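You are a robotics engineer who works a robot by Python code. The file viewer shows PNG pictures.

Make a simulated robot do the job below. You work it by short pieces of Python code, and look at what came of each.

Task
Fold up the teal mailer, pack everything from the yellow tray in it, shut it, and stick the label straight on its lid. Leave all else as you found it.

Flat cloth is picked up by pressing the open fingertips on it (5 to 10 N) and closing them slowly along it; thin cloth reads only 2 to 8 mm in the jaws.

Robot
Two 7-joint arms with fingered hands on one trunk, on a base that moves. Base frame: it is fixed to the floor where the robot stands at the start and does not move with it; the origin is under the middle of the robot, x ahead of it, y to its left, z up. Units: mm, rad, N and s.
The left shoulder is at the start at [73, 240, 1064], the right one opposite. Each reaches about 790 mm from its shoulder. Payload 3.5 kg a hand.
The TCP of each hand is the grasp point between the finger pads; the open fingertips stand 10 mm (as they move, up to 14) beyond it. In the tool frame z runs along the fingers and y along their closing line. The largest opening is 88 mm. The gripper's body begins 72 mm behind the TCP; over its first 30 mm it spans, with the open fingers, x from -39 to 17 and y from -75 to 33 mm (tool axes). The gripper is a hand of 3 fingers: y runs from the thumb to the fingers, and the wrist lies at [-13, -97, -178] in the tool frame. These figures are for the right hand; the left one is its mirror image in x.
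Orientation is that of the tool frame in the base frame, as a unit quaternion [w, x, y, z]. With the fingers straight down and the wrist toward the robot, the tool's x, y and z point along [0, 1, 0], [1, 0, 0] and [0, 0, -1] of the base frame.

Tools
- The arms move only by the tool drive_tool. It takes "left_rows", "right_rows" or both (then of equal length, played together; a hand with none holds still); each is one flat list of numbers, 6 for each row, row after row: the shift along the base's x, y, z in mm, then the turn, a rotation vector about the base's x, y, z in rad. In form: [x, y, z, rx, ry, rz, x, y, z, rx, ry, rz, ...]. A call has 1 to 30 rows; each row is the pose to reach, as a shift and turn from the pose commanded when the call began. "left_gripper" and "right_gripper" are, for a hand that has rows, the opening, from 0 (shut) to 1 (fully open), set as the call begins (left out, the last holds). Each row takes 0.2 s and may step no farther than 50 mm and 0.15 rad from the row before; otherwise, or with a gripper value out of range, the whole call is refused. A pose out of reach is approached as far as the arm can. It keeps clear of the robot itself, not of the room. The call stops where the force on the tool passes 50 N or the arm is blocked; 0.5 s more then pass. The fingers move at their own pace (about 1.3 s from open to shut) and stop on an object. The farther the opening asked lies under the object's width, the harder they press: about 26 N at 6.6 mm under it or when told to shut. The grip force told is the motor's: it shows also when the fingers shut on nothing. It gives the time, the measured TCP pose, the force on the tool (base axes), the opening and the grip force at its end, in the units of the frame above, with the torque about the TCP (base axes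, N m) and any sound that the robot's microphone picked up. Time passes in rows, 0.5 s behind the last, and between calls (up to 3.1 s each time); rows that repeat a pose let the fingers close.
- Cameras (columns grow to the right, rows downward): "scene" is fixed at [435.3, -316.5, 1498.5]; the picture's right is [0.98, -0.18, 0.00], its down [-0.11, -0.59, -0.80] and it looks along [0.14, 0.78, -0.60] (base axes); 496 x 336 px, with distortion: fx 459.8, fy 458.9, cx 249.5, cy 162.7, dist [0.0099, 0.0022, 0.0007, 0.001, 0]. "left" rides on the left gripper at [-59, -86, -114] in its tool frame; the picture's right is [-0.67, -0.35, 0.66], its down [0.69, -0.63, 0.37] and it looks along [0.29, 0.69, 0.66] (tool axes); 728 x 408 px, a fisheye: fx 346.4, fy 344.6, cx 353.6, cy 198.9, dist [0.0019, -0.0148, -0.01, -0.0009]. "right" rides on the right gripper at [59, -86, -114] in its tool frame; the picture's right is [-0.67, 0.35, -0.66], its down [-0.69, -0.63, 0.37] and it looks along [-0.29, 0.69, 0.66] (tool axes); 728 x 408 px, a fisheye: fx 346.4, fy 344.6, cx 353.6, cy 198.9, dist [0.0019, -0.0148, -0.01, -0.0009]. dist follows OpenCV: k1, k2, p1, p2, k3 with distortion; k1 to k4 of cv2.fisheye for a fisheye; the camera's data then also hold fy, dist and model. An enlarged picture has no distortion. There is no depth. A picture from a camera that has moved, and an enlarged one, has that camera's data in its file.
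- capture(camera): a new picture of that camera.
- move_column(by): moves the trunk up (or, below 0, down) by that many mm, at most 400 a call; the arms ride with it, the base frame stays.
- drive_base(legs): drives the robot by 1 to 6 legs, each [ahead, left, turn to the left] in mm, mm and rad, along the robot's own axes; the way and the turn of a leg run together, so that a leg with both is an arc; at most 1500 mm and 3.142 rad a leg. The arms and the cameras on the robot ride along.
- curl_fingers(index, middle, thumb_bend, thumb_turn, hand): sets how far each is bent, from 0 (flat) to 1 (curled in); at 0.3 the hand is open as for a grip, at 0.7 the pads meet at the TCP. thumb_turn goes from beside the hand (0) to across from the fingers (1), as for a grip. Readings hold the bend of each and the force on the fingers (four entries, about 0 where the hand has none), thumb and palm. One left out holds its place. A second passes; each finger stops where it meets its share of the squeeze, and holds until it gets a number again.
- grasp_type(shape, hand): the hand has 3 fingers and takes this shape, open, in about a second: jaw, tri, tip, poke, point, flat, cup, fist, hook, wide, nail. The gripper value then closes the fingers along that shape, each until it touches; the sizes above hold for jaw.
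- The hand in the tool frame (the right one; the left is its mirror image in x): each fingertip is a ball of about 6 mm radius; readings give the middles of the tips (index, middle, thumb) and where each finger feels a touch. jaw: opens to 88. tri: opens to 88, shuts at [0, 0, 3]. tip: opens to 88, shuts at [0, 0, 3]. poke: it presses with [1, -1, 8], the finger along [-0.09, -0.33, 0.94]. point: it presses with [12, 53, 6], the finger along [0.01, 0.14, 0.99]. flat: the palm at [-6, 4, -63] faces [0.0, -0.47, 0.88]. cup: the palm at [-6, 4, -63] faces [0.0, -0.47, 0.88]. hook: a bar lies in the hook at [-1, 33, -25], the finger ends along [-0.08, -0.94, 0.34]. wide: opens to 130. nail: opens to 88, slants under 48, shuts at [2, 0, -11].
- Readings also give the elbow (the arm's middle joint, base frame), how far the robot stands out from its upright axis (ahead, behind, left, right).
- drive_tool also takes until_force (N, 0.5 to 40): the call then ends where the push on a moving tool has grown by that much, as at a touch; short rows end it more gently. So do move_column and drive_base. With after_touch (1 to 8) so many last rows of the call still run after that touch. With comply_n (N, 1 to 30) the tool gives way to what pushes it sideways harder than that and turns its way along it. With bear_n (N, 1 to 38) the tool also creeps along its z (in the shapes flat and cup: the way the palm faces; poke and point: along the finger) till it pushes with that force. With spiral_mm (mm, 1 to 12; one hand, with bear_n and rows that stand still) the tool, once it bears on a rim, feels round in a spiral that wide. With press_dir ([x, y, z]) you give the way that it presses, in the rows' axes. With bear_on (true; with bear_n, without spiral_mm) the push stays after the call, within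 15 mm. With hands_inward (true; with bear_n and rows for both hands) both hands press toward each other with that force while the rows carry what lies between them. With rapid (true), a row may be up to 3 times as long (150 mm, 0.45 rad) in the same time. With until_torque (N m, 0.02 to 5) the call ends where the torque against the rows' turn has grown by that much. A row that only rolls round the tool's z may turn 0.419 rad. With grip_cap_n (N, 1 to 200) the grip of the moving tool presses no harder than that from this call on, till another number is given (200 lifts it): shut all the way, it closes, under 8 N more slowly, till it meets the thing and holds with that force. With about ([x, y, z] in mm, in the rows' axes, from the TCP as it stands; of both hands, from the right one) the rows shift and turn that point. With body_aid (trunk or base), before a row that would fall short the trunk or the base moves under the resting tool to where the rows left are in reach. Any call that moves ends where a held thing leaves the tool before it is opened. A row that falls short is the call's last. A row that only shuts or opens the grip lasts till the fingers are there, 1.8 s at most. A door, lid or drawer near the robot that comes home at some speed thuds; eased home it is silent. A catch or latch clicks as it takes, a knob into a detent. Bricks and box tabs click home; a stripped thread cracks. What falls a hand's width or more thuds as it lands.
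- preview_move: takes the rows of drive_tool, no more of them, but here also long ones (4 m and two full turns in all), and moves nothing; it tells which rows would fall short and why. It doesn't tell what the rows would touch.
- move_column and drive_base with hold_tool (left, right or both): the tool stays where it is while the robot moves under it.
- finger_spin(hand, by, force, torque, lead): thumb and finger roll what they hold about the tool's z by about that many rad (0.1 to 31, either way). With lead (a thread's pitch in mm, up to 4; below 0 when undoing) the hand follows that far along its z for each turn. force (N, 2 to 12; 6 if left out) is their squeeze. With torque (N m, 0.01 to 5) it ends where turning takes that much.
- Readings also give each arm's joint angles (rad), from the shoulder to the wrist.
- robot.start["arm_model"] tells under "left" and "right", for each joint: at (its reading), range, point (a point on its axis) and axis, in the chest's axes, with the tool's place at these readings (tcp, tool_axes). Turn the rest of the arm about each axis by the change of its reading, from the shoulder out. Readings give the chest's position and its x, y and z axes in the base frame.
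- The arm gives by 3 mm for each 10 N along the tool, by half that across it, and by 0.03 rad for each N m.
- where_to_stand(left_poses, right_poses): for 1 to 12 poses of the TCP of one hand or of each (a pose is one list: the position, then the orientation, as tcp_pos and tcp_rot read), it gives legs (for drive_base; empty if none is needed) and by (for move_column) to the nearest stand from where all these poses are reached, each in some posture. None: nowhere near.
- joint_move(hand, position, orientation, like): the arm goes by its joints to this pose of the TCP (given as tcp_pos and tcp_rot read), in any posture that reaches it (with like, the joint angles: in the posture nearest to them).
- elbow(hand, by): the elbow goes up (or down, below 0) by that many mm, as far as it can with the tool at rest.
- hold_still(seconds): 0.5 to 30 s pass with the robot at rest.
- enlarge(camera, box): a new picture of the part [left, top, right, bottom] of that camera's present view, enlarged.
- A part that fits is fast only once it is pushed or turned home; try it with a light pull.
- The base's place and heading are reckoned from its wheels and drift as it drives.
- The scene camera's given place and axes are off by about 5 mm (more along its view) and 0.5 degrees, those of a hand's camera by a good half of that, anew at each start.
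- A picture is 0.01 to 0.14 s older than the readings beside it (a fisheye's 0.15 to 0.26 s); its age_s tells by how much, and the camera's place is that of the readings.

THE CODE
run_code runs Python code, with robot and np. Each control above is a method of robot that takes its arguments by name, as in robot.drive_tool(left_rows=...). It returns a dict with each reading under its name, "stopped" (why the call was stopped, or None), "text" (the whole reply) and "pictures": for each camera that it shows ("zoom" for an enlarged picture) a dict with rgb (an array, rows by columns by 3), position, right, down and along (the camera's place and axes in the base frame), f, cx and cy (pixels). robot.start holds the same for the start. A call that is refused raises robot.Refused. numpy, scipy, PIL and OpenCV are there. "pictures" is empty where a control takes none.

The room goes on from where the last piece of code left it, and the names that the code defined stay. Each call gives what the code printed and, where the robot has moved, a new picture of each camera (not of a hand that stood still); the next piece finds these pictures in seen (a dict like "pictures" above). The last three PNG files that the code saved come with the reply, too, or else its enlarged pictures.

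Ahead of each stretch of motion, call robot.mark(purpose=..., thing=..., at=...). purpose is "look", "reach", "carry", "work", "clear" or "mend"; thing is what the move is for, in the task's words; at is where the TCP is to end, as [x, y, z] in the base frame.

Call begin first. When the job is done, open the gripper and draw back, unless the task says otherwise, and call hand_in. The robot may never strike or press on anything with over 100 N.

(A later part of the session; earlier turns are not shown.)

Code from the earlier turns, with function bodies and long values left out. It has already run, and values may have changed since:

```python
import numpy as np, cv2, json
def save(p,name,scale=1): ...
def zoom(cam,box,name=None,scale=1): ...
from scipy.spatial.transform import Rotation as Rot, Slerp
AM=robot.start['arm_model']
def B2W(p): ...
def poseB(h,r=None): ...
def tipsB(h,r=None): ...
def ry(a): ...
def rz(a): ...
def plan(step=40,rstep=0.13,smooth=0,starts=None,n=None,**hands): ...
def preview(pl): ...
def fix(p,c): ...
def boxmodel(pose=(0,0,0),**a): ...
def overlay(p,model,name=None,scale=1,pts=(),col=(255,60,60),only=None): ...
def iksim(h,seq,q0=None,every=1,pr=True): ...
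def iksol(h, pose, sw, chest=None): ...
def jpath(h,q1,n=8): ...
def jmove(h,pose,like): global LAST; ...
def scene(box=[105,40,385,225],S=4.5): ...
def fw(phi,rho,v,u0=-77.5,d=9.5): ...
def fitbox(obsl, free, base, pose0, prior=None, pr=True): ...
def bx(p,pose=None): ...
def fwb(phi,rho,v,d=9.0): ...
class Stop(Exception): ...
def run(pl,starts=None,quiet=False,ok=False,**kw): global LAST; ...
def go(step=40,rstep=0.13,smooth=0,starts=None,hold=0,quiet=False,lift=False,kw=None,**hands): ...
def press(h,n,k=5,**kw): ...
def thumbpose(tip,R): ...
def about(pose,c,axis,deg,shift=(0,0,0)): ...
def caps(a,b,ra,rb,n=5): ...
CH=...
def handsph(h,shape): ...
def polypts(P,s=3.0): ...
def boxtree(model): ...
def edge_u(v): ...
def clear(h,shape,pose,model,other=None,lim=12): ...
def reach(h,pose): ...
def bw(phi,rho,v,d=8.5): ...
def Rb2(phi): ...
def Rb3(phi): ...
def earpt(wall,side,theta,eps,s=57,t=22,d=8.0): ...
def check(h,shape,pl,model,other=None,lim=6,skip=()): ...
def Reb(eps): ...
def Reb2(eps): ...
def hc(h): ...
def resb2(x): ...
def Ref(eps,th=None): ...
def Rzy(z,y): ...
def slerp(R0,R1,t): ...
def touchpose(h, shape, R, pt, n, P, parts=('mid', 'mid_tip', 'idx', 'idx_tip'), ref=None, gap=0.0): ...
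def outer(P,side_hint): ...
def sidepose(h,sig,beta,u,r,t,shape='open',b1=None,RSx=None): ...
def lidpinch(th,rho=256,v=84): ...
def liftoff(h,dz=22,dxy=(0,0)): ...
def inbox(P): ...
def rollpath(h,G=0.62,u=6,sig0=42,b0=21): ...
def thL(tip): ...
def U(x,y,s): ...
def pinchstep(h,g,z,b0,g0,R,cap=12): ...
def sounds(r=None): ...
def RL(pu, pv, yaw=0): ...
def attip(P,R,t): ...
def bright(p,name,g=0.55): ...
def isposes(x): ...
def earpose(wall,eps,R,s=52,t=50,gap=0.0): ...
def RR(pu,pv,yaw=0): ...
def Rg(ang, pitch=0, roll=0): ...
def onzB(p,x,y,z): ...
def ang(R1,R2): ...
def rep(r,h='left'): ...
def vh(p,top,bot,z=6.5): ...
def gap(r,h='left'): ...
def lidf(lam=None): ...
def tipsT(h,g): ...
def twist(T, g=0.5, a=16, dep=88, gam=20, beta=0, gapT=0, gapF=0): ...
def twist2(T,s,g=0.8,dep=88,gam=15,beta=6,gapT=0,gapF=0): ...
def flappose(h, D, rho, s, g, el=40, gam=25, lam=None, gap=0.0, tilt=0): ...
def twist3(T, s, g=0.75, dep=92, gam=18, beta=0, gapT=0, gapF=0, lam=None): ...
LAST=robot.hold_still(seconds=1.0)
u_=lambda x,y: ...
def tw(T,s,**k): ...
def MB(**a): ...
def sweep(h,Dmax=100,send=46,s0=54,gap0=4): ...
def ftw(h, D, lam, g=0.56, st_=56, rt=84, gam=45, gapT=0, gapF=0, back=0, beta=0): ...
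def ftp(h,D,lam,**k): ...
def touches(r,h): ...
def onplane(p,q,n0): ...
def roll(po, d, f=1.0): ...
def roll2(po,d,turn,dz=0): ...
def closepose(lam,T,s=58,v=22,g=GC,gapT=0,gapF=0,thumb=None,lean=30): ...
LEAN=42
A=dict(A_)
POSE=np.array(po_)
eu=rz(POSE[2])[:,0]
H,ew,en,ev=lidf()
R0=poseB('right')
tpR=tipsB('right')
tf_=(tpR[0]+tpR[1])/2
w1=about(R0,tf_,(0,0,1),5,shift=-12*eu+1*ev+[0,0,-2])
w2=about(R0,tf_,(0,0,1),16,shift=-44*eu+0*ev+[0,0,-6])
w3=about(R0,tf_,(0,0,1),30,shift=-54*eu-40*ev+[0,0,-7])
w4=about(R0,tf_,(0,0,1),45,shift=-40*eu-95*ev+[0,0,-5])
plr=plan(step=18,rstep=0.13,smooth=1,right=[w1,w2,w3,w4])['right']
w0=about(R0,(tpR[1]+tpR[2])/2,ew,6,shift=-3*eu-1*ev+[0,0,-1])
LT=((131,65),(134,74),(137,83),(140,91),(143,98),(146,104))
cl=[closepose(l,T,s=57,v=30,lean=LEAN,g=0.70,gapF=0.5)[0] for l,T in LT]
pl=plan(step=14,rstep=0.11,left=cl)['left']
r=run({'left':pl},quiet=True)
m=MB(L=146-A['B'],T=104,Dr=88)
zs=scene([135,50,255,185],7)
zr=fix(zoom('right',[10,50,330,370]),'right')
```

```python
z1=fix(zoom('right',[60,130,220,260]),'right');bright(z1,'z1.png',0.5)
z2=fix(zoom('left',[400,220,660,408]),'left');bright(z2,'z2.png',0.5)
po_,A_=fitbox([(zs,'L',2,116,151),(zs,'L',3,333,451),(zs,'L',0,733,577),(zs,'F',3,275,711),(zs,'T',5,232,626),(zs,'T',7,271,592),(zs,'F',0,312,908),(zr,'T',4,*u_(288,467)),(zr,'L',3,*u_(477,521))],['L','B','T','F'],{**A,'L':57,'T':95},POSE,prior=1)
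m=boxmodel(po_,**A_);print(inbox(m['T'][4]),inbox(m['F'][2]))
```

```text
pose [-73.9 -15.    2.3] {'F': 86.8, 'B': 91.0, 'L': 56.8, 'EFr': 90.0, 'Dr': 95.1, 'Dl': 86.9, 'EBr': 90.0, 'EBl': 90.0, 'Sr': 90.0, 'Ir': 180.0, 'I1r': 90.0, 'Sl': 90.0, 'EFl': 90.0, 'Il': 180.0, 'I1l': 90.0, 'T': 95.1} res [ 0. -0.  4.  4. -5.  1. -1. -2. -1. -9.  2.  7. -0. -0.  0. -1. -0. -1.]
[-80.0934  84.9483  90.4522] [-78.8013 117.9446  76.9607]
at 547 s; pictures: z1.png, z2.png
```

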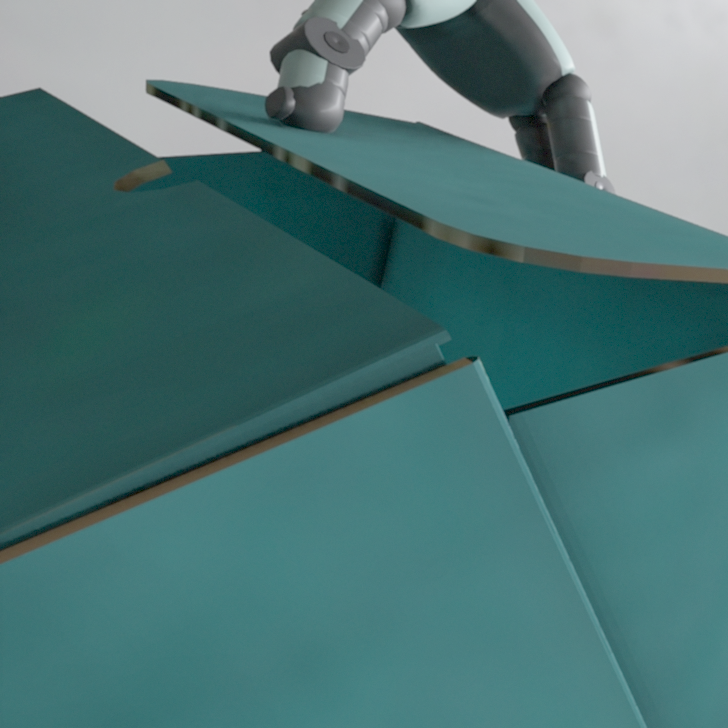

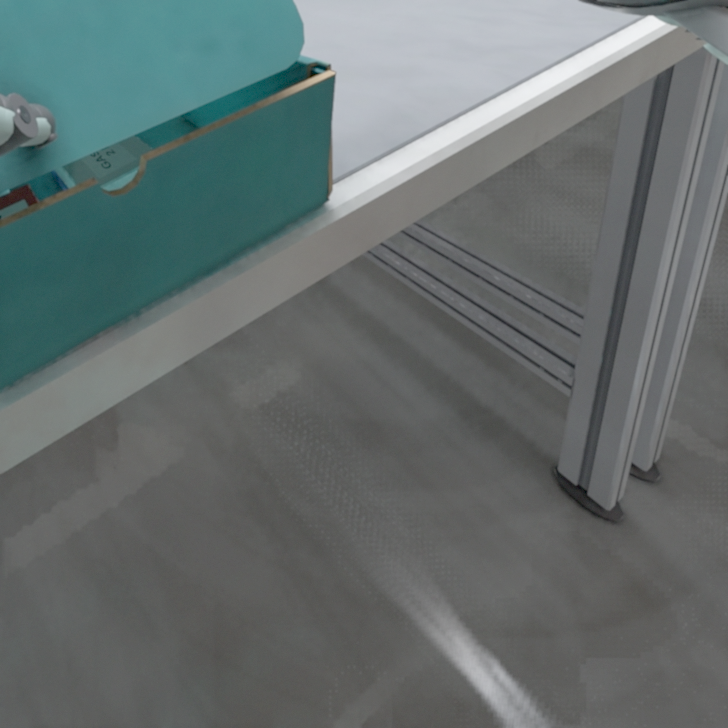

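```python
A=dict(A_);POSE=np.array(po_);H,ew,en,ev=lidf();eu=rz(POSE[2])[:,0]
p,R=poseB('left');th0=p+R@tipsT('left',0.70)[2]
th1=th0+9*eu+[0,0,-2.5]
t1=closepose(148,100,g=0.70,lean=LEAN,thumb=th1,gapF=0.5)[0];print(t1[0]-p,np.degrees(Rot.from_matrix(t1[1]@R.T).magnitude()))
r=run({'left':plan(step=4,rstep=0.05,left=[t1])['left']},quiet=True);rep(r)
z1=fix(zoom('right',[60,130,220,260]),'right');bright(z1,'z1.png',0.5)
zs=scene([135,50,255,185],7);overlay({**zs,'rgb':255*(zs['rgb']/255.)**0.55},MB(T=104),'s1.png',1,only=['L','T','F','B'])
z2=fix(zoom('left',[400,220,660,408]),'left');bright(z2,'z2.png',0.5)
```

```text
[11.6856  0.5709 -7.08  ] 8.211873226130702
t 548.4 stop None tcp [-109.4   16.   122.6] w 67.8 gf 0.1 ff [0.0, 2.5, 0.0, 0.0, 2.9, 0.1] F [-1.5 -0.1  3.4]
    tips [[-5.0, 37.3, 4.9], [9.7, 39.0, 2.6], [1.8, -41.2, 2.7]] B z [138.2 131.5 102.2] ['left_touch: [-, [10.6, 34.9, 4.9], [4.0, -37.3, 6.2]]']
at 548 s; pictures: scene, left, z1.png, s1.png, z2.png
```

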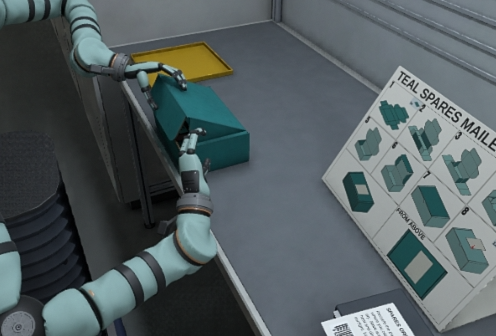

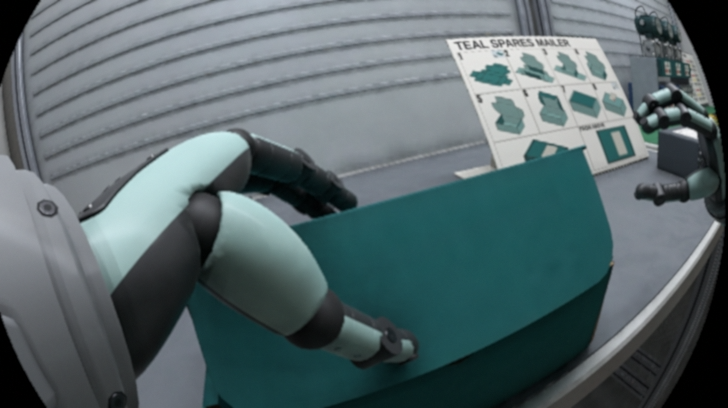

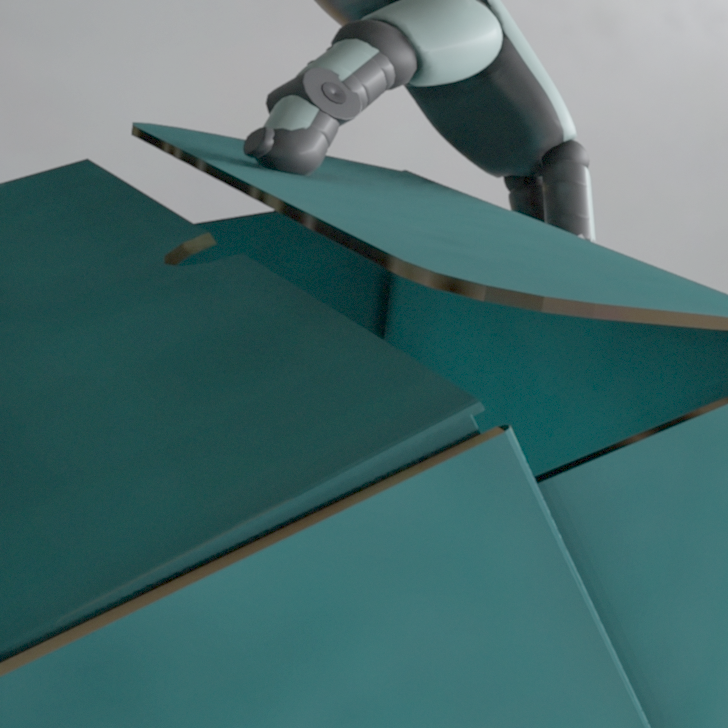

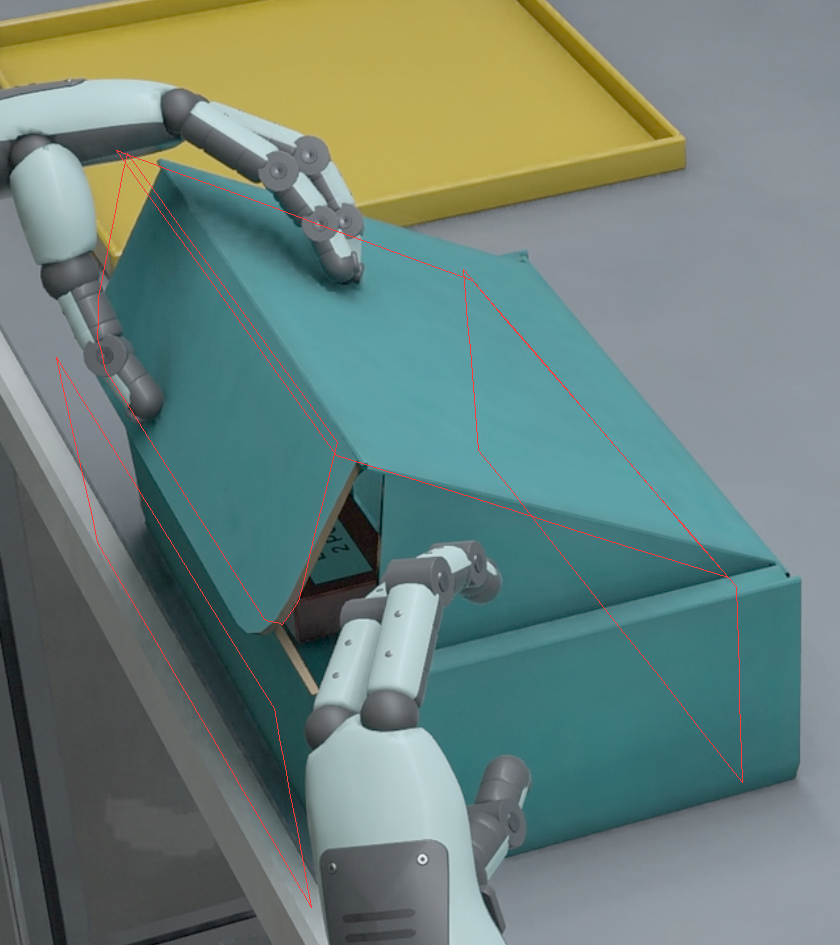

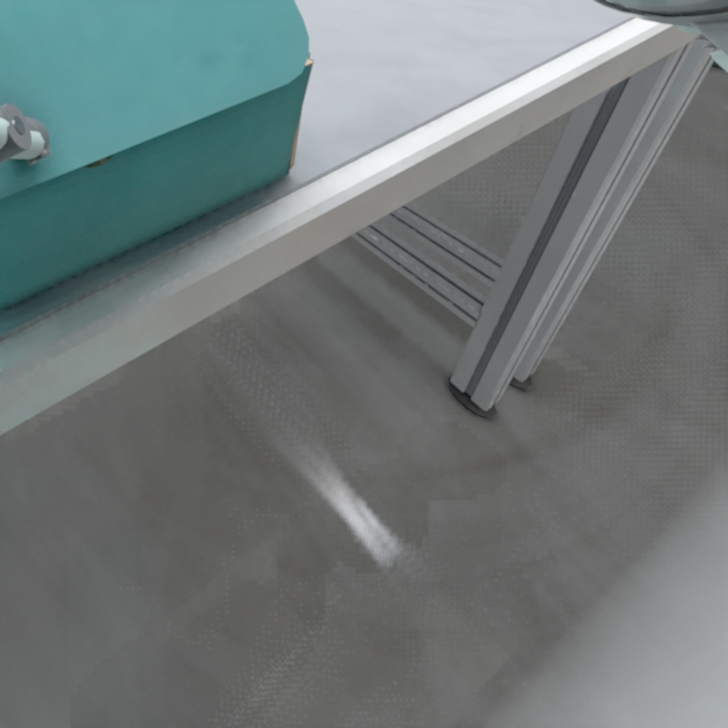

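```python
po_,A_=fitbox([(zs,'L',2,160,162),(zs,'L',3,362,466),(zs,'L',0,775,565),(zs,'F',3,314,692),(zs,'T',5,250,631),(zs,'T',7,294,596),(zs,'L',1,518,262),(z1,'F',3,480,404),(z1,'F',2,88,160),(z1,'T',4,135,128),(z1,'T',5,395,267)],['L','B','T','F'],{**A,'L':59,'T':88},POSE+[18,0,0],prior=0.3)
A=dict(A_);POSE=np.array(po_);H,ew,en,ev=lidf();eu=rz(POSE[2])[:,0];m=MB();print(inbox(m['T'][4]),inbox(m['F'][2]))
Rs=rz(POSE[2])@Rzy((-0.3,0.82,-0.48),(0.85,0.45,0.25));ttR=tipsT('right',0.56)[2]
stop=attip(bx((77+10,-80,48)),Rs,ttR);pres=attip(bx((77+26,-84,50)),Rs,ttR)
way=[(np.array([-20,-225,115.]),slerp(poseB('right')[1],Rs,0.55)),attip(bx((77+34,-150,62)),Rs,ttR),pres]
plr=plan(step=36,rstep=0.14,smooth=1,right=way)['right']
check('right',0.56,plr+[stop],m,other=(0.7,poseB('left')),lim=8);print(len(plr),reach('right',stop));preview({'right':plr+[stop]})
```

```text
pose [-50.5 -10.7   0.9] {'F': 83.5, 'B': 95.2, 'L': 56.7, 'EFr': 90.0, 'Dr': 95.1, 'Dl': 86.9, 'EBr': 90.0, 'EBl': 90.0, 'Sr': 90.0, 'Ir': 180.0, 'I1r': 90.0, 'Sl': 90.0, 'EFl': 90.0, 'Il': 180.0, 'I1l': 90.0, 'T': 87.2} res [-1. -0.  4.  2. -6. -0.  6. -5. -3. -9. -3. 10.  5.  6. -5. -2.  8. -5. -3. -3.  4.  5.]
[-95.835   85.      83.1986] [-83.8659 118.      76.668 ]
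right 11 618 []
right 12 611 []
right 13 605 []
14 590
15 rows: right hand would fall short: row 12 (row 12: the arm is stretched; short by 9.0 mm and 0.035 rad; another posture of the arm reaches the last pose; with body_aid the robot looks for a place from which the rows are in reach)
right fingertips at the last pose, as now bent (base frame): [[632.0, 605.0, 928.0], [638.0, 602.0, 916.0], [590.0, 564.0, 910.0]]
at 548 s; pictures: scene
```

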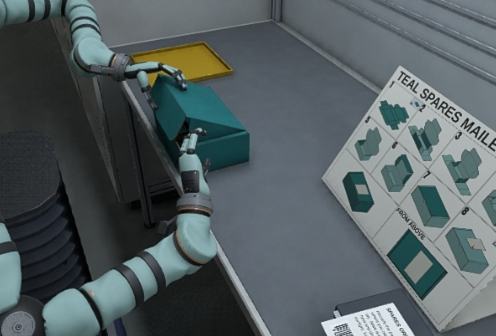

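```python
import inspect
ps=scene();save(ps,'s.png')
pr_=hc('right');save(pr_,'r.png',1.5)
pl_=hc('left');save(pl_,'l.png',1.5)
print(poseB('left'),poseB('right'))
```

```text
(array([-109.4023,   15.9566,  122.6   ]), array([[ 0.2506,  0.9046,  0.3448],
       [ 0.7539,  0.0411, -0.6557],
       [-0.6073,  0.4243, -0.6717]])) (array([-109.6893, -215.3339,  125.1   ]), array([[-0.7667, -0.1511,  0.6239],
       [ 0.5834,  0.2415,  0.7755],
       [-0.2679,  0.9586, -0.097 ]]))
at 548 s; pictures: s.png, r.png, l.png
```

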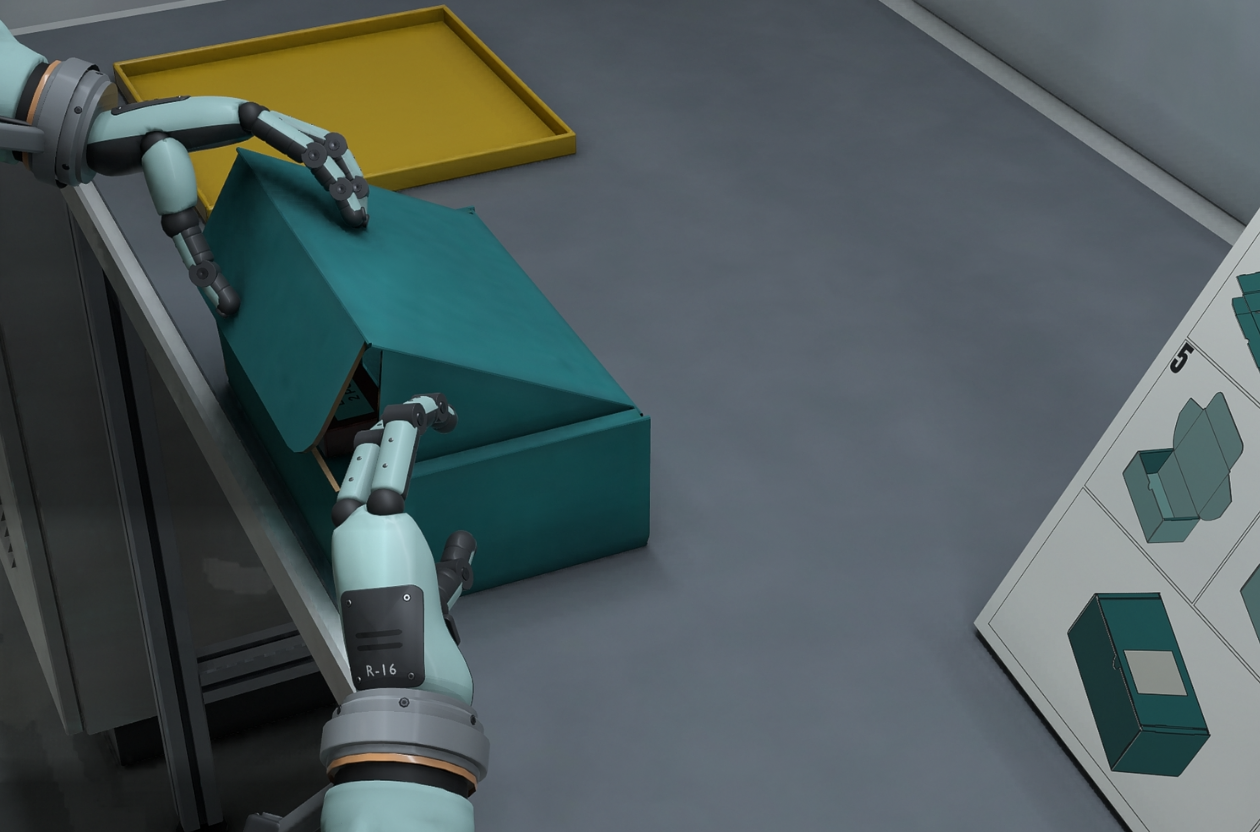

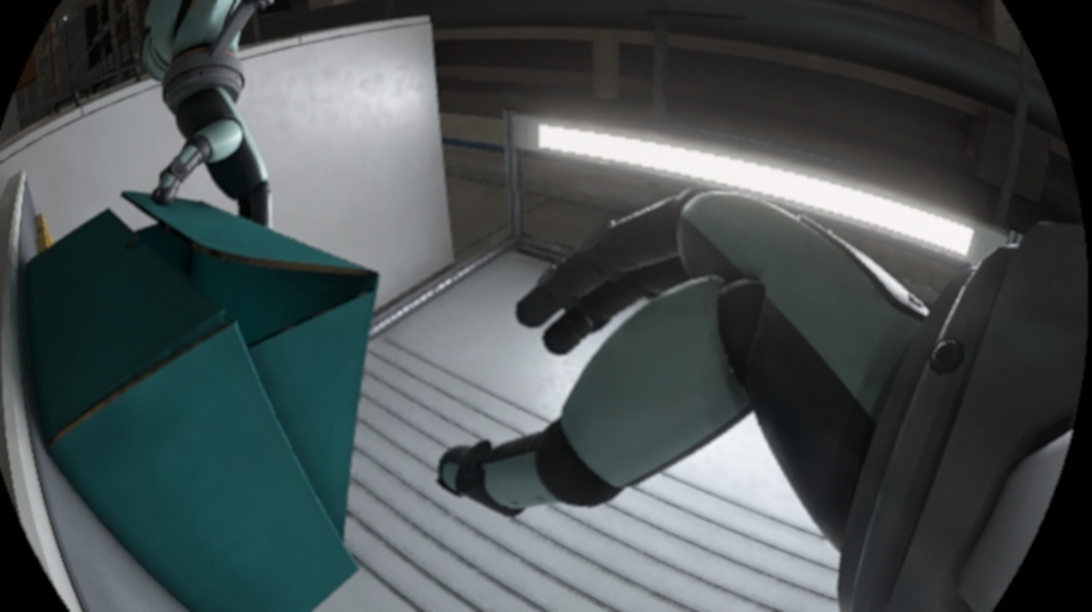

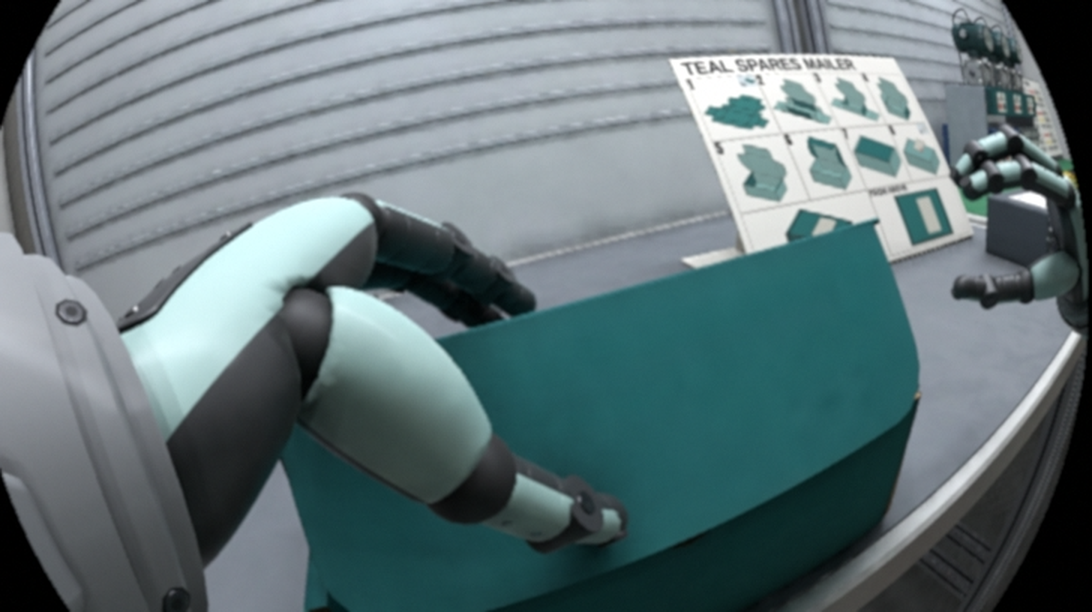

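```python
print(Rs.round(2),ttR,stop[0].round(0),reach('right',stop))
overlay(ps,MB(),'s.png')
p0,R0=poseB('right');print(reach('right',(p0,R0)),LAST['right_joint angles'],AM['right']['range'])
T=boxtree(MB());gR=0.55;ttR=tipsT('right',gR)[2]
res=[]
for yaw in (50,60,70,80,90):
  for pit in (15,25,35,45):
    for roll in (-40,-20,0,20,40):
        z=np.array([np.cos(np.radians(yaw))*np.cos(np.radians(pit)),np.sin(np.radians(yaw))*np.cos(np.radians(pit)),-np.sin(np.radians(pit))])
        R=Rzy(z,(0,0,1))@rz(roll)
        for vv,zz in ((-95,50),):
            po=attip(bx((87,vv,zz)),R,ttR)
            c=clear('right',gR,po,T,(0.72,poseB('left')),6)
            c=[x for x in c if not x.startswith('th_tip-B')]
            ang=np.degrees(Rot.from_matrix(R@R0.T).magnitude())
            res.append((len(c),yaw,pit,roll,reach('right',po),round(ang),c))
for r_ in sorted(res,key=lambda x:(x[0],x[5]))[:40]: print(r_)
```

```text
[[-0.43  0.85 -0.31]
 [ 0.33  0.47  0.82]
 [ 0.84  0.25 -0.48]] [  0.   -31.08   1.88] [ 65. -76.  57.] 590
425 [0.173, 0.937, -0.318, 1.77, -0.162, 1.056, 0.325] [[-1.15192, 2.96706], [-0.40143, 2.56563], [-2.56563, 2.56563], [0.03491, 2.51327], [-2.86234, 2.86234], [-2.86234, 2.86234], [-3.00197, 3.00197]]
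(1, 50, 25, -20, 510, 20, ['th-Sr -9'])
(1, 60, 25, -20, 538, 22, ['th-Sr -9'])
(1, 50, 25, 0, 495, 25, ['th-B -9'])
(1, 60, 25, 0, 522, 25, ['th-Sr -10'])
(1, 70, 25, -20, 568, 28, ['th-Sr -8'])
(1, 70, 25, 0, 551, 28, ['th-Sr -8'])
(1, 50, 35, -20, 501, 30, ['th-B -10'])
(1, 60, 35, -20, 529, 31, ['th-Sr -8'])
(1, 50, 35, 0, 484, 33, ['th-B -9'])
(1, 60, 35, 0, 511, 33, ['th-Sr -8'])
(1, 70, 35, 0, 540, 35, ['th-Sr -9'])
(1, 80, 25, 0, 582, 35, ['th-Sr -5'])
(1, 70, 35, -20, 559, 36, ['th-Sr -9'])
(1, 80, 25, -20, 599, 36, ['th-Sr -4'])
(1, 60, 25, 20, 503, 39, ['th-Sr -10'])
(1, 50, 45, -20, 497, 40, ['th-Rr -10'])
(1, 70, 25, 20, 530, 40, ['th-Sr -8'])
(1, 80, 35, 0, 570, 40, ['th-Sr -5'])
(1, 60, 45, -20, 524, 41, ['th-Rr -10'])
(1, 60, 45, 0, 505, 42, ['th-Rr -10'])
(1, 80, 35, -20, 589, 42, ['th-Sr -5'])
(1, 90, 25, 0, 613, 42, ['th-Sr -0'])
(1, 50, 45, 0, 479, 43, ['th-Rr -10'])
(1, 70, 45, 0, 533, 43, ['th-Sr -10'])
(1, 80, 25, 20, 560, 43, ['th-Sr -5'])
(1, 60, 35, 20, 491, 44, ['th-Ir -9'])
(1, 70, 35, 20, 519, 44, ['th-Sr -9'])
(1, 90, 25, -20, 630, 44, ['th-Sr 0'])
(1, 70, 45, -20, 553, 45, ['th-Sr -10'])
(1, 90, 35, 0, 601, 46, ['th-Sr -1'])
(1, 80, 35, 20, 548, 47, ['th-Sr -6'])
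(1, 80, 45, 0, 561, 47, ['th-Sr -6'])
(1, 90, 25, 20, 591, 48, ['th-Sr -1'])
(1, 70, 45, 20, 511, 50, ['th-Sr -10'])
(1, 80, 45, -20, 581, 50, ['th-Sr -5'])
(1, 90, 35, -20, 619, 50, ['th-Sr -0'])
(1, 60, 45, 20, 485, 51, ['th-Rr -10'])
(1, 90, 35, 20, 579, 51, ['th-Sr -1'])
(1, 80, 45, 20, 539, 52, ['th-Sr -6'])
(1, 90, 45, 0, 591, 52, ['th-Sr -1'])
at 548 s; pictures: s.png
```

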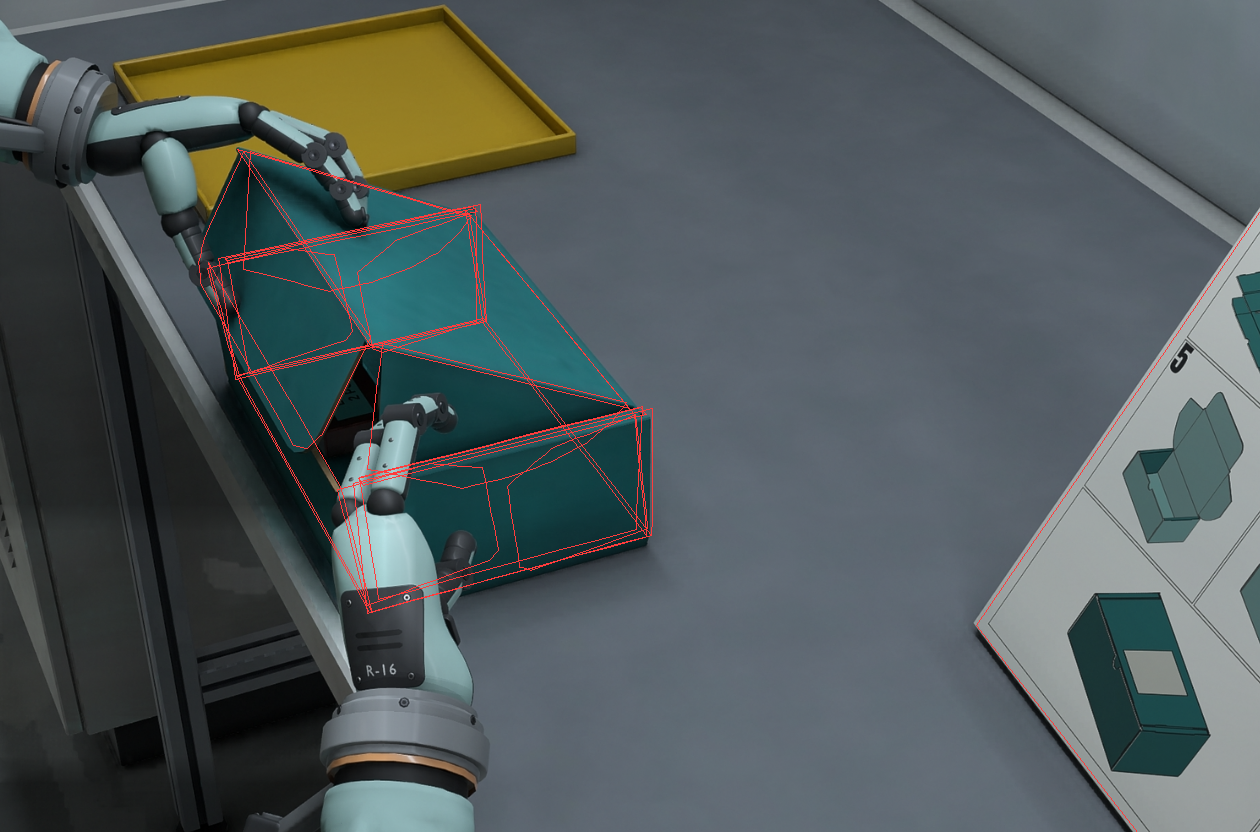

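```python
print(CH.keys())
gR=1.0;tiR,tmR,ttR=tipsT('right',gR);print(tiR,tmR,ttR)
res=[]
for yaw in (80,90,100,110,120):
  for pit in (10,20,30,40):
    for roll in (-30,-15,0,15,30):
        z=np.array([np.cos(np.radians(yaw))*np.cos(np.radians(pit)),np.sin(np.radians(yaw))*np.cos(np.radians(pit)),-np.sin(np.radians(pit))])
        R=Rzy(z,(np.sin(np.radians(yaw)),-np.cos(np.radians(yaw)),0))@rz(roll)
        for vv,zz in ((-105,50),(-95,50)):
            po=attip(bx((87.5,vv,zz)),R,(tiR+tmR)/2)
            c=clear('right',gR,po,T,(0.72,poseB('left')),5)
            c=[x for x in c if not (x.startswith('idx_tip') or x.startswith('mid_tip') or x.startswith('idx-B') or x.startswith('mid-B'))]
            ang=np.degrees(Rot.from_matrix(R@R0.T).magnitude())
            res.append((len(c),vv,yaw,pit,roll,reach('right',po),round(ang),c))
for r_ in sorted(res,key=lambda x:(x[0],x[6]))[:40]: print(r_)
```

```text
dict_keys(['flat', 'open', 'shut', 'hold', 'nail'])
[ 5. 49.  2.] [-9. 50.  3.] [  0. -50.   1.]
(0, -95, 120, 10, 0, 570, 112, [])
(0, -105, 120, 20, 15, 540, 118, [])
(0, -95, 120, 20, 15, 538, 118, [])
(0, -105, 120, 10, 15, 556, 123, [])
(0, -95, 120, 10, 15, 555, 123, [])
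(0, -105, 120, 30, 30, 514, 125, [])
(0, -105, 120, 20, 30, 533, 130, [])
(0, -95, 120, 20, 30, 531, 130, [])
(0, -105, 110, 10, 30, 515, 134, [])
(0, -105, 120, 10, 30, 551, 135, [])
(0, -95, 120, 10, 30, 549, 135, [])
(1, -105, 90, 40, -30, 477, 76, ['idx-Sr -6'])
(1, -105, 100, 40, -30, 512, 76, ['idx-Sr -6'])
(1, -95, 100, 40, -30, 510, 76, ['idx-Sr -7'])
(1, -105, 100, 30, -30, 527, 77, ['idx-Sr -4'])
(1, -95, 100, 30, -30, 526, 77, ['idx-Sr -6'])
(1, -105, 110, 40, -30, 549, 79, ['idx-Sr -3'])
(1, -95, 110, 40, -30, 547, 79, ['idx-Sr -4'])
(1, -105, 110, 30, -30, 564, 80, ['idx-Sr -2'])
(1, -95, 110, 30, -30, 562, 80, ['idx-Sr -3'])
(1, -105, 120, 40, -30, 586, 82, ['idx-Sr -1'])
(1, -95, 120, 40, -30, 584, 82, ['idx-Sr 0'])
(1, -105, 120, 30, -30, 602, 84, ['idx-Sr -0'])
(1, -95, 120, 30, -30, 600, 84, ['idx-Sr 1'])
(1, -105, 100, 40, -15, 481, 87, ['idx-Sr -5'])
(1, -105, 110, 40, -15, 516, 88, ['idx-Sr -3'])
(1, -95, 110, 40, -15, 514, 88, ['idx-Sr -4'])
(1, -105, 100, 30, -15, 495, 89, ['idx-Sr -4'])
(1, -105, 110, 30, -15, 531, 90, ['idx-Sr -1'])
(1, -95, 110, 30, -15, 529, 90, ['idx-Sr -2'])
(1, -105, 120, 40, -15, 552, 90, ['idx-Sr -0'])
(1, -95, 120, 40, -15, 550, 90, ['idx-Sr 0'])
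(1, -105, 120, 30, -15, 569, 93, ['idx-Sr 1'])
(1, -95, 120, 30, -15, 567, 93, ['idx-Sr 2'])
(1, -105, 110, 20, -15, 546, 94, ['idx-Sr -1'])
(1, -95, 110, 20, -15, 544, 94, ['idx-Sr -1'])
(1, -105, 120, 20, -15, 584, 97, ['idx-Sr 2'])
(1, -95, 120, 20, -15, 582, 97, ['idx-Sr 3'])
(1, -105, 110, 40, 0, 490, 98, ['idx-Sr -2'])
(1, -105, 120, 40, 0, 524, 99, ['idx-Sr 1'])
at 548 s; pictures: none, as the robot has not moved
```

```python
gR=0.55;ttR=tipsT('right',gR)[2]
res=[]
for yaw in (80,85,90,95,100,105,110):
  for pit in (20,30,40):
    for roll in (-15,0,15,30,45,60,75):
        z=np.array([np.cos(np.radians(yaw))*np.cos(np.radians(pit)),np.sin(np.radians(yaw))*np.cos(np.radians(pit)),-np.sin(np.radians(pit))])
        R=Rzy(z,(0,0,1))@rz(roll)
        for vv,zz in ((-88,52),):
            po=attip(bx((88,vv,zz)),R,ttR)
            c=clear('right',gR,po,T,(0.72,poseB('left')),0)
            c=[x for x in c if not (x.startswith('th_tip'))]
            ang=np.degrees(Rot.from_matrix(R@R0.T).magnitude())
            if reach('right',po)<585: res.append((len(c),vv,yaw,pit,roll,reach('right',po),round(ang),R[:,1].round(2),c))
for r_ in sorted(res,key=lambda x:(x[0],x[5]))[:40]: print(r_)
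```

```text
(0, -88, 95, 40, 75, 529, 87, array([0.95, 0.25, 0.2 ]), [])
(0, -88, 95, 30, 75, 539, 88, array([0.95, 0.21, 0.22]), [])
(0, -88, 95, 40, 60, 543, 76, array([0.83, 0.4 , 0.38]), [])
(0, -88, 100, 40, 75, 543, 87, array([0.92, 0.33, 0.2 ]), [])
(0, -88, 95, 20, 75, 551, 90, array([0.95, 0.17, 0.24]), [])
(0, -88, 95, 30, 60, 554, 76, array([0.84, 0.32, 0.43]), [])
(0, -88, 100, 30, 75, 554, 89, array([0.93, 0.3 , 0.22]), [])
(0, -88, 100, 40, 60, 557, 76, array([0.8 , 0.47, 0.38]), [])
(0, -88, 105, 40, 75, 557, 87, array([0.89, 0.41, 0.2 ]), [])
(0, -88, 95, 40, 45, 559, 66, array([0.66, 0.51, 0.54]), [])
(0, -88, 95, 20, 60, 566, 78, array([0.85, 0.25, 0.47]), [])
(0, -88, 100, 20, 75, 567, 91, array([0.94, 0.25, 0.24]), [])
(0, -88, 100, 30, 60, 569, 77, array([0.81, 0.4 , 0.43]), [])
(0, -88, 105, 30, 75, 569, 89, array([0.9 , 0.38, 0.22]), [])
(0, -88, 95, 30, 45, 570, 66, array([0.67, 0.41, 0.61]), [])
(0, -88, 110, 40, 75, 571, 88, array([0.85, 0.49, 0.2 ]), [])
(0, -88, 105, 40, 60, 572, 77, array([0.75, 0.53, 0.38]), [])
(0, -88, 100, 40, 45, 574, 67, array([0.62, 0.57, 0.54]), [])
(0, -88, 95, 40, 30, 576, 58, array([0.45, 0.6 , 0.66]), [])
(0, -88, 100, 20, 60, 582, 79, array([0.82, 0.32, 0.47]), [])
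(0, -88, 105, 20, 75, 582, 92, array([0.91, 0.34, 0.24]), [])
(0, -88, 95, 20, 45, 583, 66, array([0.68, 0.3 , 0.66]), [])
(0, -88, 105, 30, 60, 584, 79, array([0.77, 0.47, 0.43]), [])
(0, -88, 110, 30, 75, 584, 90, array([0.86, 0.45, 0.22]), [])
(1, -88, 80, 40, 75, 490, 88, array([ 0.98, -0.  ,  0.2 ]), ['th-Sr -6'])
(1, -88, 80, 30, 75, 497, 88, array([ 0.97, -0.04,  0.22]), ['th-Sr -7'])
(1, -88, 80, 40, 60, 501, 76, array([0.91, 0.17, 0.38]), ['th-Sr -6'])
(1, -88, 85, 40, 75, 502, 87, array([0.98, 0.08, 0.2 ]), ['th-Sr -3'])
(1, -88, 80, 20, 75, 508, 89, array([ 0.97, -0.08,  0.24]), ['th-Sr -6'])
(1, -88, 80, 30, 60, 510, 75, array([0.9 , 0.1 , 0.43]), ['th-Sr -7'])
(1, -88, 85, 30, 75, 511, 88, array([0.97, 0.04, 0.22]), ['th-Sr -4'])
(1, -88, 80, 40, 45, 515, 64, array([0.78, 0.32, 0.54]), ['th-Sr -6'])
(1, -88, 85, 40, 60, 515, 75, array([0.89, 0.24, 0.38]), ['th-Sr -3'])
(1, -88, 90, 40, 75, 515, 87, array([0.97, 0.17, 0.2 ]), ['th-Sr -1'])
(1, -88, 80, 20, 60, 522, 75, array([0.88, 0.02, 0.47]), ['th-Sr -6'])
(1, -88, 85, 20, 75, 522, 89, array([0.97, 0.  , 0.24]), ['th-Sr -3'])
(1, -88, 85, 30, 60, 524, 75, array([0.88, 0.17, 0.43]), ['th-Sr -4'])
(1, -88, 80, 30, 45, 525, 62, array([0.76, 0.23, 0.61]), ['th-Sr -6'])
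(1, -88, 90, 30, 75, 525, 88, array([0.97, 0.13, 0.22]), ['th-Sr -1'])
(1, -88, 90, 40, 60, 528, 76, array([0.87, 0.32, 0.38]), ['th-Sr -1'])
at 548 s; pictures: none, as the robot has not moved
```

```python
def Ryp(yaw,pit,roll):
    z=np.array([np.cos(np.radians(yaw))*np.cos(np.radians(pit)),np.sin(np.radians(yaw))*np.cos(np.radians(pit)),-np.sin(np.radians(pit))])
    return Rzy(z,(0,0,1))@rz(roll)
Rs=Ryp(101,33,60)
pres=attip(bx((96,-84,50)),Rs,ttR);stop=attip(bx((79,-84,50)),Rs,ttR)
w1=attip(bx((45,-175,85)),Ryp(70,22,25),ttR);w2=attip(bx((100,-148,62)),Ryp(90,30,50),ttR)
plr=plan(step=32,smooth=20,right=[w1,w2,pres])
check('right',gR,plr['right'],MB(),(0.72,poseB('left')),8)
print([reach('right',p) for p in plr['right']]);preview(plr);iksim('right',plr['right'],every=3)
```

```text
Traceback (most recent call last):
  File "code248", line 8, in <module>
    plr=plan(step=32,smooth=20,right=[w1,w2,pres])
  File "code13", line 41, in plan
    Ds={h:dense((starts or {}).get(h) or poseB(h),w,smooth) for h,w in hands.items()}
          ~~~~~^^^^^^^^^^^^^^^^^^^^^^^^^^^^^^^^^^^^^^^^^^^^
  File "code13", line 18, in dense
    p=np.asarray(p,float);n=max(1,int(np.ceil(max(np.linalg.norm(p-P[-1])/2,ang(Rs[-1],R)/0.006))))
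                                                                            ~~~^^^^^^^^^^
TypeError: 'numpy.float64' object is not callable
at 548 s; pictures: none, as the robot has not moved
```

```python
def ang(R1,R2): return Rot.from_matrix(R2@R1.T).magnitude()
plr=plan(step=32,smooth=20,right=[w1,w2,pres])
check('right',gR,plr['right'],MB(),(0.72,poseB('left')),8)
print([reach('right',p) for p in plr['right']]);preview(plr);iksim('right',plr['right'],every=3)
```

```text
[432, 441, 450, 461, 474, 489, 506, 525, 547, 566, 570, 576]
12 rows: every row is in reach
right fingertips at the last pose, as now bent (base frame): [[638.0, 600.0, 940.0], [647.0, 597.0, 930.0], [599.0, 562.0, 911.0]]
0 q [ 0.25  0.95 -0.37  1.73 -0.11  0.98  0.45] err 0.0 0.0 elbow [-448. -474.  106.] wrist [-181. -380.   59.]
3 q [ 0.49  1.   -0.57  1.6   0.01  0.8   0.83] err 0.0 0.0 elbow [-391. -471.  131.] wrist [-128. -367.   77.]
6 q [ 0.81  1.   -0.86  1.37  0.03  0.74  1.25] err 0.0 0.0 elbow [-325. -452.  170.] wrist [ -65. -355.   96.]
9 q [ 1.17  0.85 -1.25  0.95 -0.11  0.93  1.66] err 0.0 0.0 elbow [-252. -391.  206.] wrist [  11. -330.  107.]
11 q [ 1.28  0.72 -1.38  0.85 -0.17  0.94  1.82] err 0.0 0.0 elbow [-228. -349.  214.] wrist [  30. -275.  111.]
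at 548 s; pictures: scene
```

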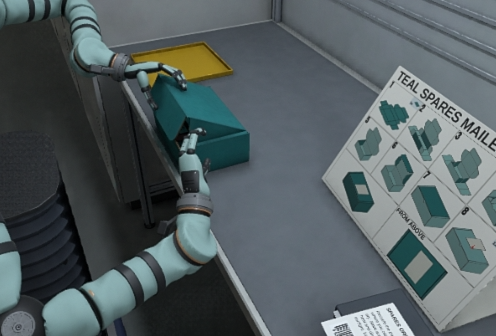

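```python
robot.mark(purpose='reach',thing='teal mailer (rear wall, to steady it)',at=B2W(stop[0]).round(0).tolist())
r=run(plr)
r=run(plan(step=6,right=[stop]),until_force=1.5);rep(r,'right');rep(r,'left')
print(inbox(tipsB('right')[2]))
ps=scene();save(ps,'s.png')
```

```text
t 551.3 stopped None []
right tcp [ 72.6 -78.3  62.9] y [0.8  0.43 0.42] z [-0.16  0.83 -0.54] F [ 1.2 -0.2  0.6] w 47.7 ff [0.0, 0.0, 0.0, 0.0, 0.0, 0.0]
   tips [[93.6, -60.6, 77.3], [101.7, -66.3, 67.3], [46.1, -89.0, 48.0]] q [1.269, 0.724, -1.365, 0.874, -0.173, 0.918, 1.829] elbow [-229. -351.  216.]
  >> ['left_touch: [-, [12.0, 34.8, 7.0], [3.4, -34.8, 6.5]]', "right joints allow a turn about the tool's z of: [1.047, -0.175]"]
t 552.8 stopped stopped in row 4 (right hand): the force on the tool changed by as much as was asked; the commanded pose now lies on the row's line, as far along as the tool got []
right tcp [ 56.6 -83.3  63.6] y [0.8  0.44 0.42] z [-0.17  0.82 -0.54] F [ 0.3 -0.4  0.1] w 47.7 ff [0.0, 0.0, 0.0, 0.0, 0.0, 0.0]
   tips [[77.5, -65.4, 77.8], [85.6, -71.0, 67.9], [31.6, -94.5, 48.6]] q [1.246, 0.791, -1.356, 0.998, -0.159, 0.857, 1.84] elbow [-238. -370.  218.]
  >> ['left_touch: [-, [11.5, 34.1, 4.8], [2.9, -36.3, 6.7]]', "right joints allow a turn about the tool's z of: [1.047, -0.349]", "stopped in row 4 (right hand): the force on the tool changed by as much as was asked; the commanded pose now lies on the row's line, as far along as the tool got"]
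t 552.8 stop stopped in row 4 (right hand): the force on the tool changed by as much as was asked; the commanded pose now lies on the row's line, as far along as the tool got tcp [ 56.6 -83.3  63.6] w 47.7 gf 0.2 ff [0.0, 0.0, 0.0, 0.0, 0.0, 0.0] F [ 0.3 -0.4  0.1]
    tips [[4.8, 30.4, 3.5], [-9.2, 30.3, 2.9], [-0.5, -31.1, 3.1]] B z [77.8 67.9 48.6] []
t 552.8 stop stopped in row 4 (right hand): the force on the tool changed by as much as was asked; the commanded pose now lies on the row's line, as far along as the tool got tcp [-110.2   16.2  121.4] w 62.8 gf 0.1 ff [0.0, 1.4, 0.0, 0.1, 2.6, 0.0] F [-0.9 -0.2  1.8]
    tips [[-5.0, 37.3, 4.9], [9.2, 36.9, 2.6], [0.3, -37.9, 2.4]] B z [137.  129.7 103.5] ['left_touch: [-, [11.5, 34.1, 4.8], [2.9, -36.3, 6.7]]']
[ 80.7464 -85.0012  48.6174]
at 553 s; pictures: scene, right, left, s.png
```

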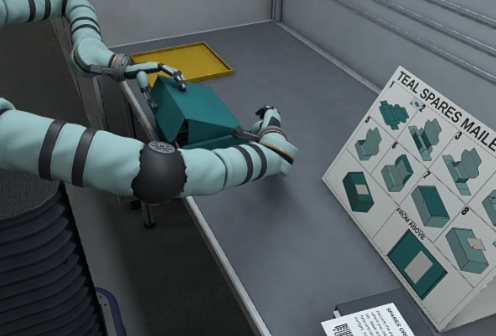

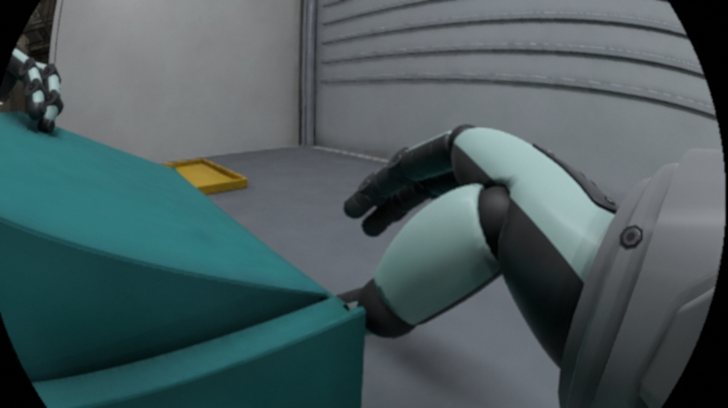

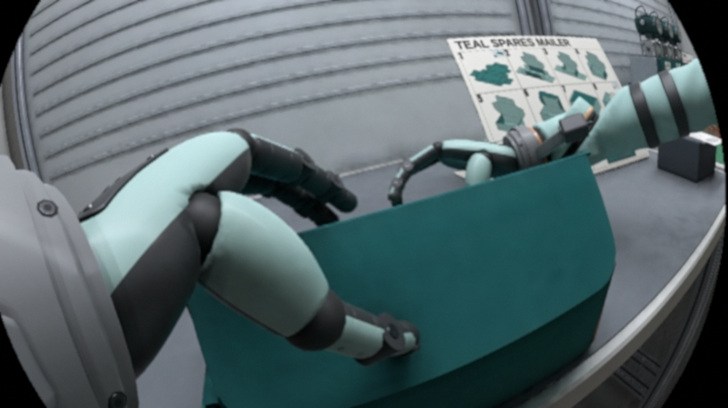

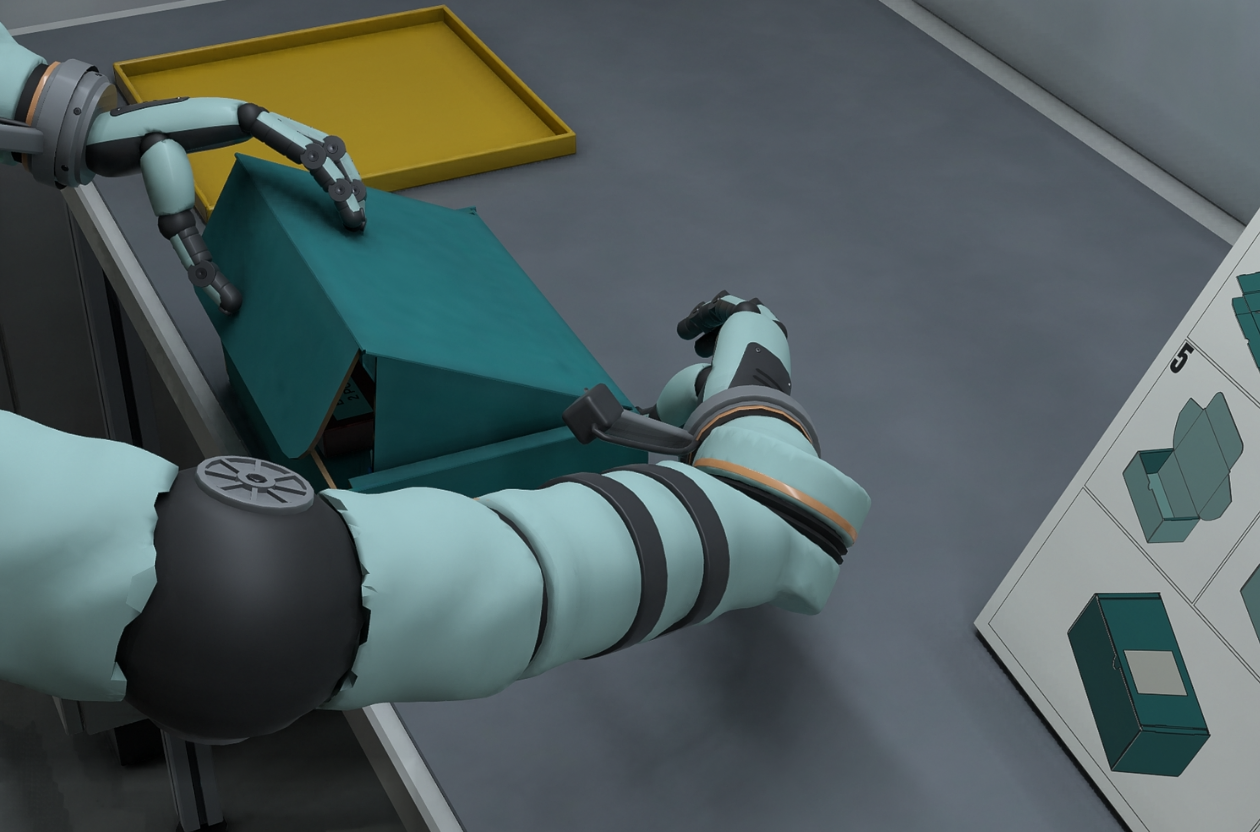

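```python
pz=fix(zoom('scene',[145,65,205,155]),'scene');print(pz['rgb'].shape);overlay(pz,MB(),'z.png',scale=2,only=('L','T','F'))
pl_=hc('left');overlay(pl_,MB(),'l.png',scale=2,only=('L','T','F'))
pr_=hc('right');overlay(pr_,MB(),'r.png',scale=2,only=('L','T','F','Sr','B','Dr'))
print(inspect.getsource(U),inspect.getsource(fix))
```

```text
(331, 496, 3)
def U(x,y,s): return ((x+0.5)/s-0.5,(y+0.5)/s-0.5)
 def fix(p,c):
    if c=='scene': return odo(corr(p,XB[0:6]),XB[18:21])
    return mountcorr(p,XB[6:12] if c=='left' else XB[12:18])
at 553 s; pictures: z.png, l.png, r.png
```

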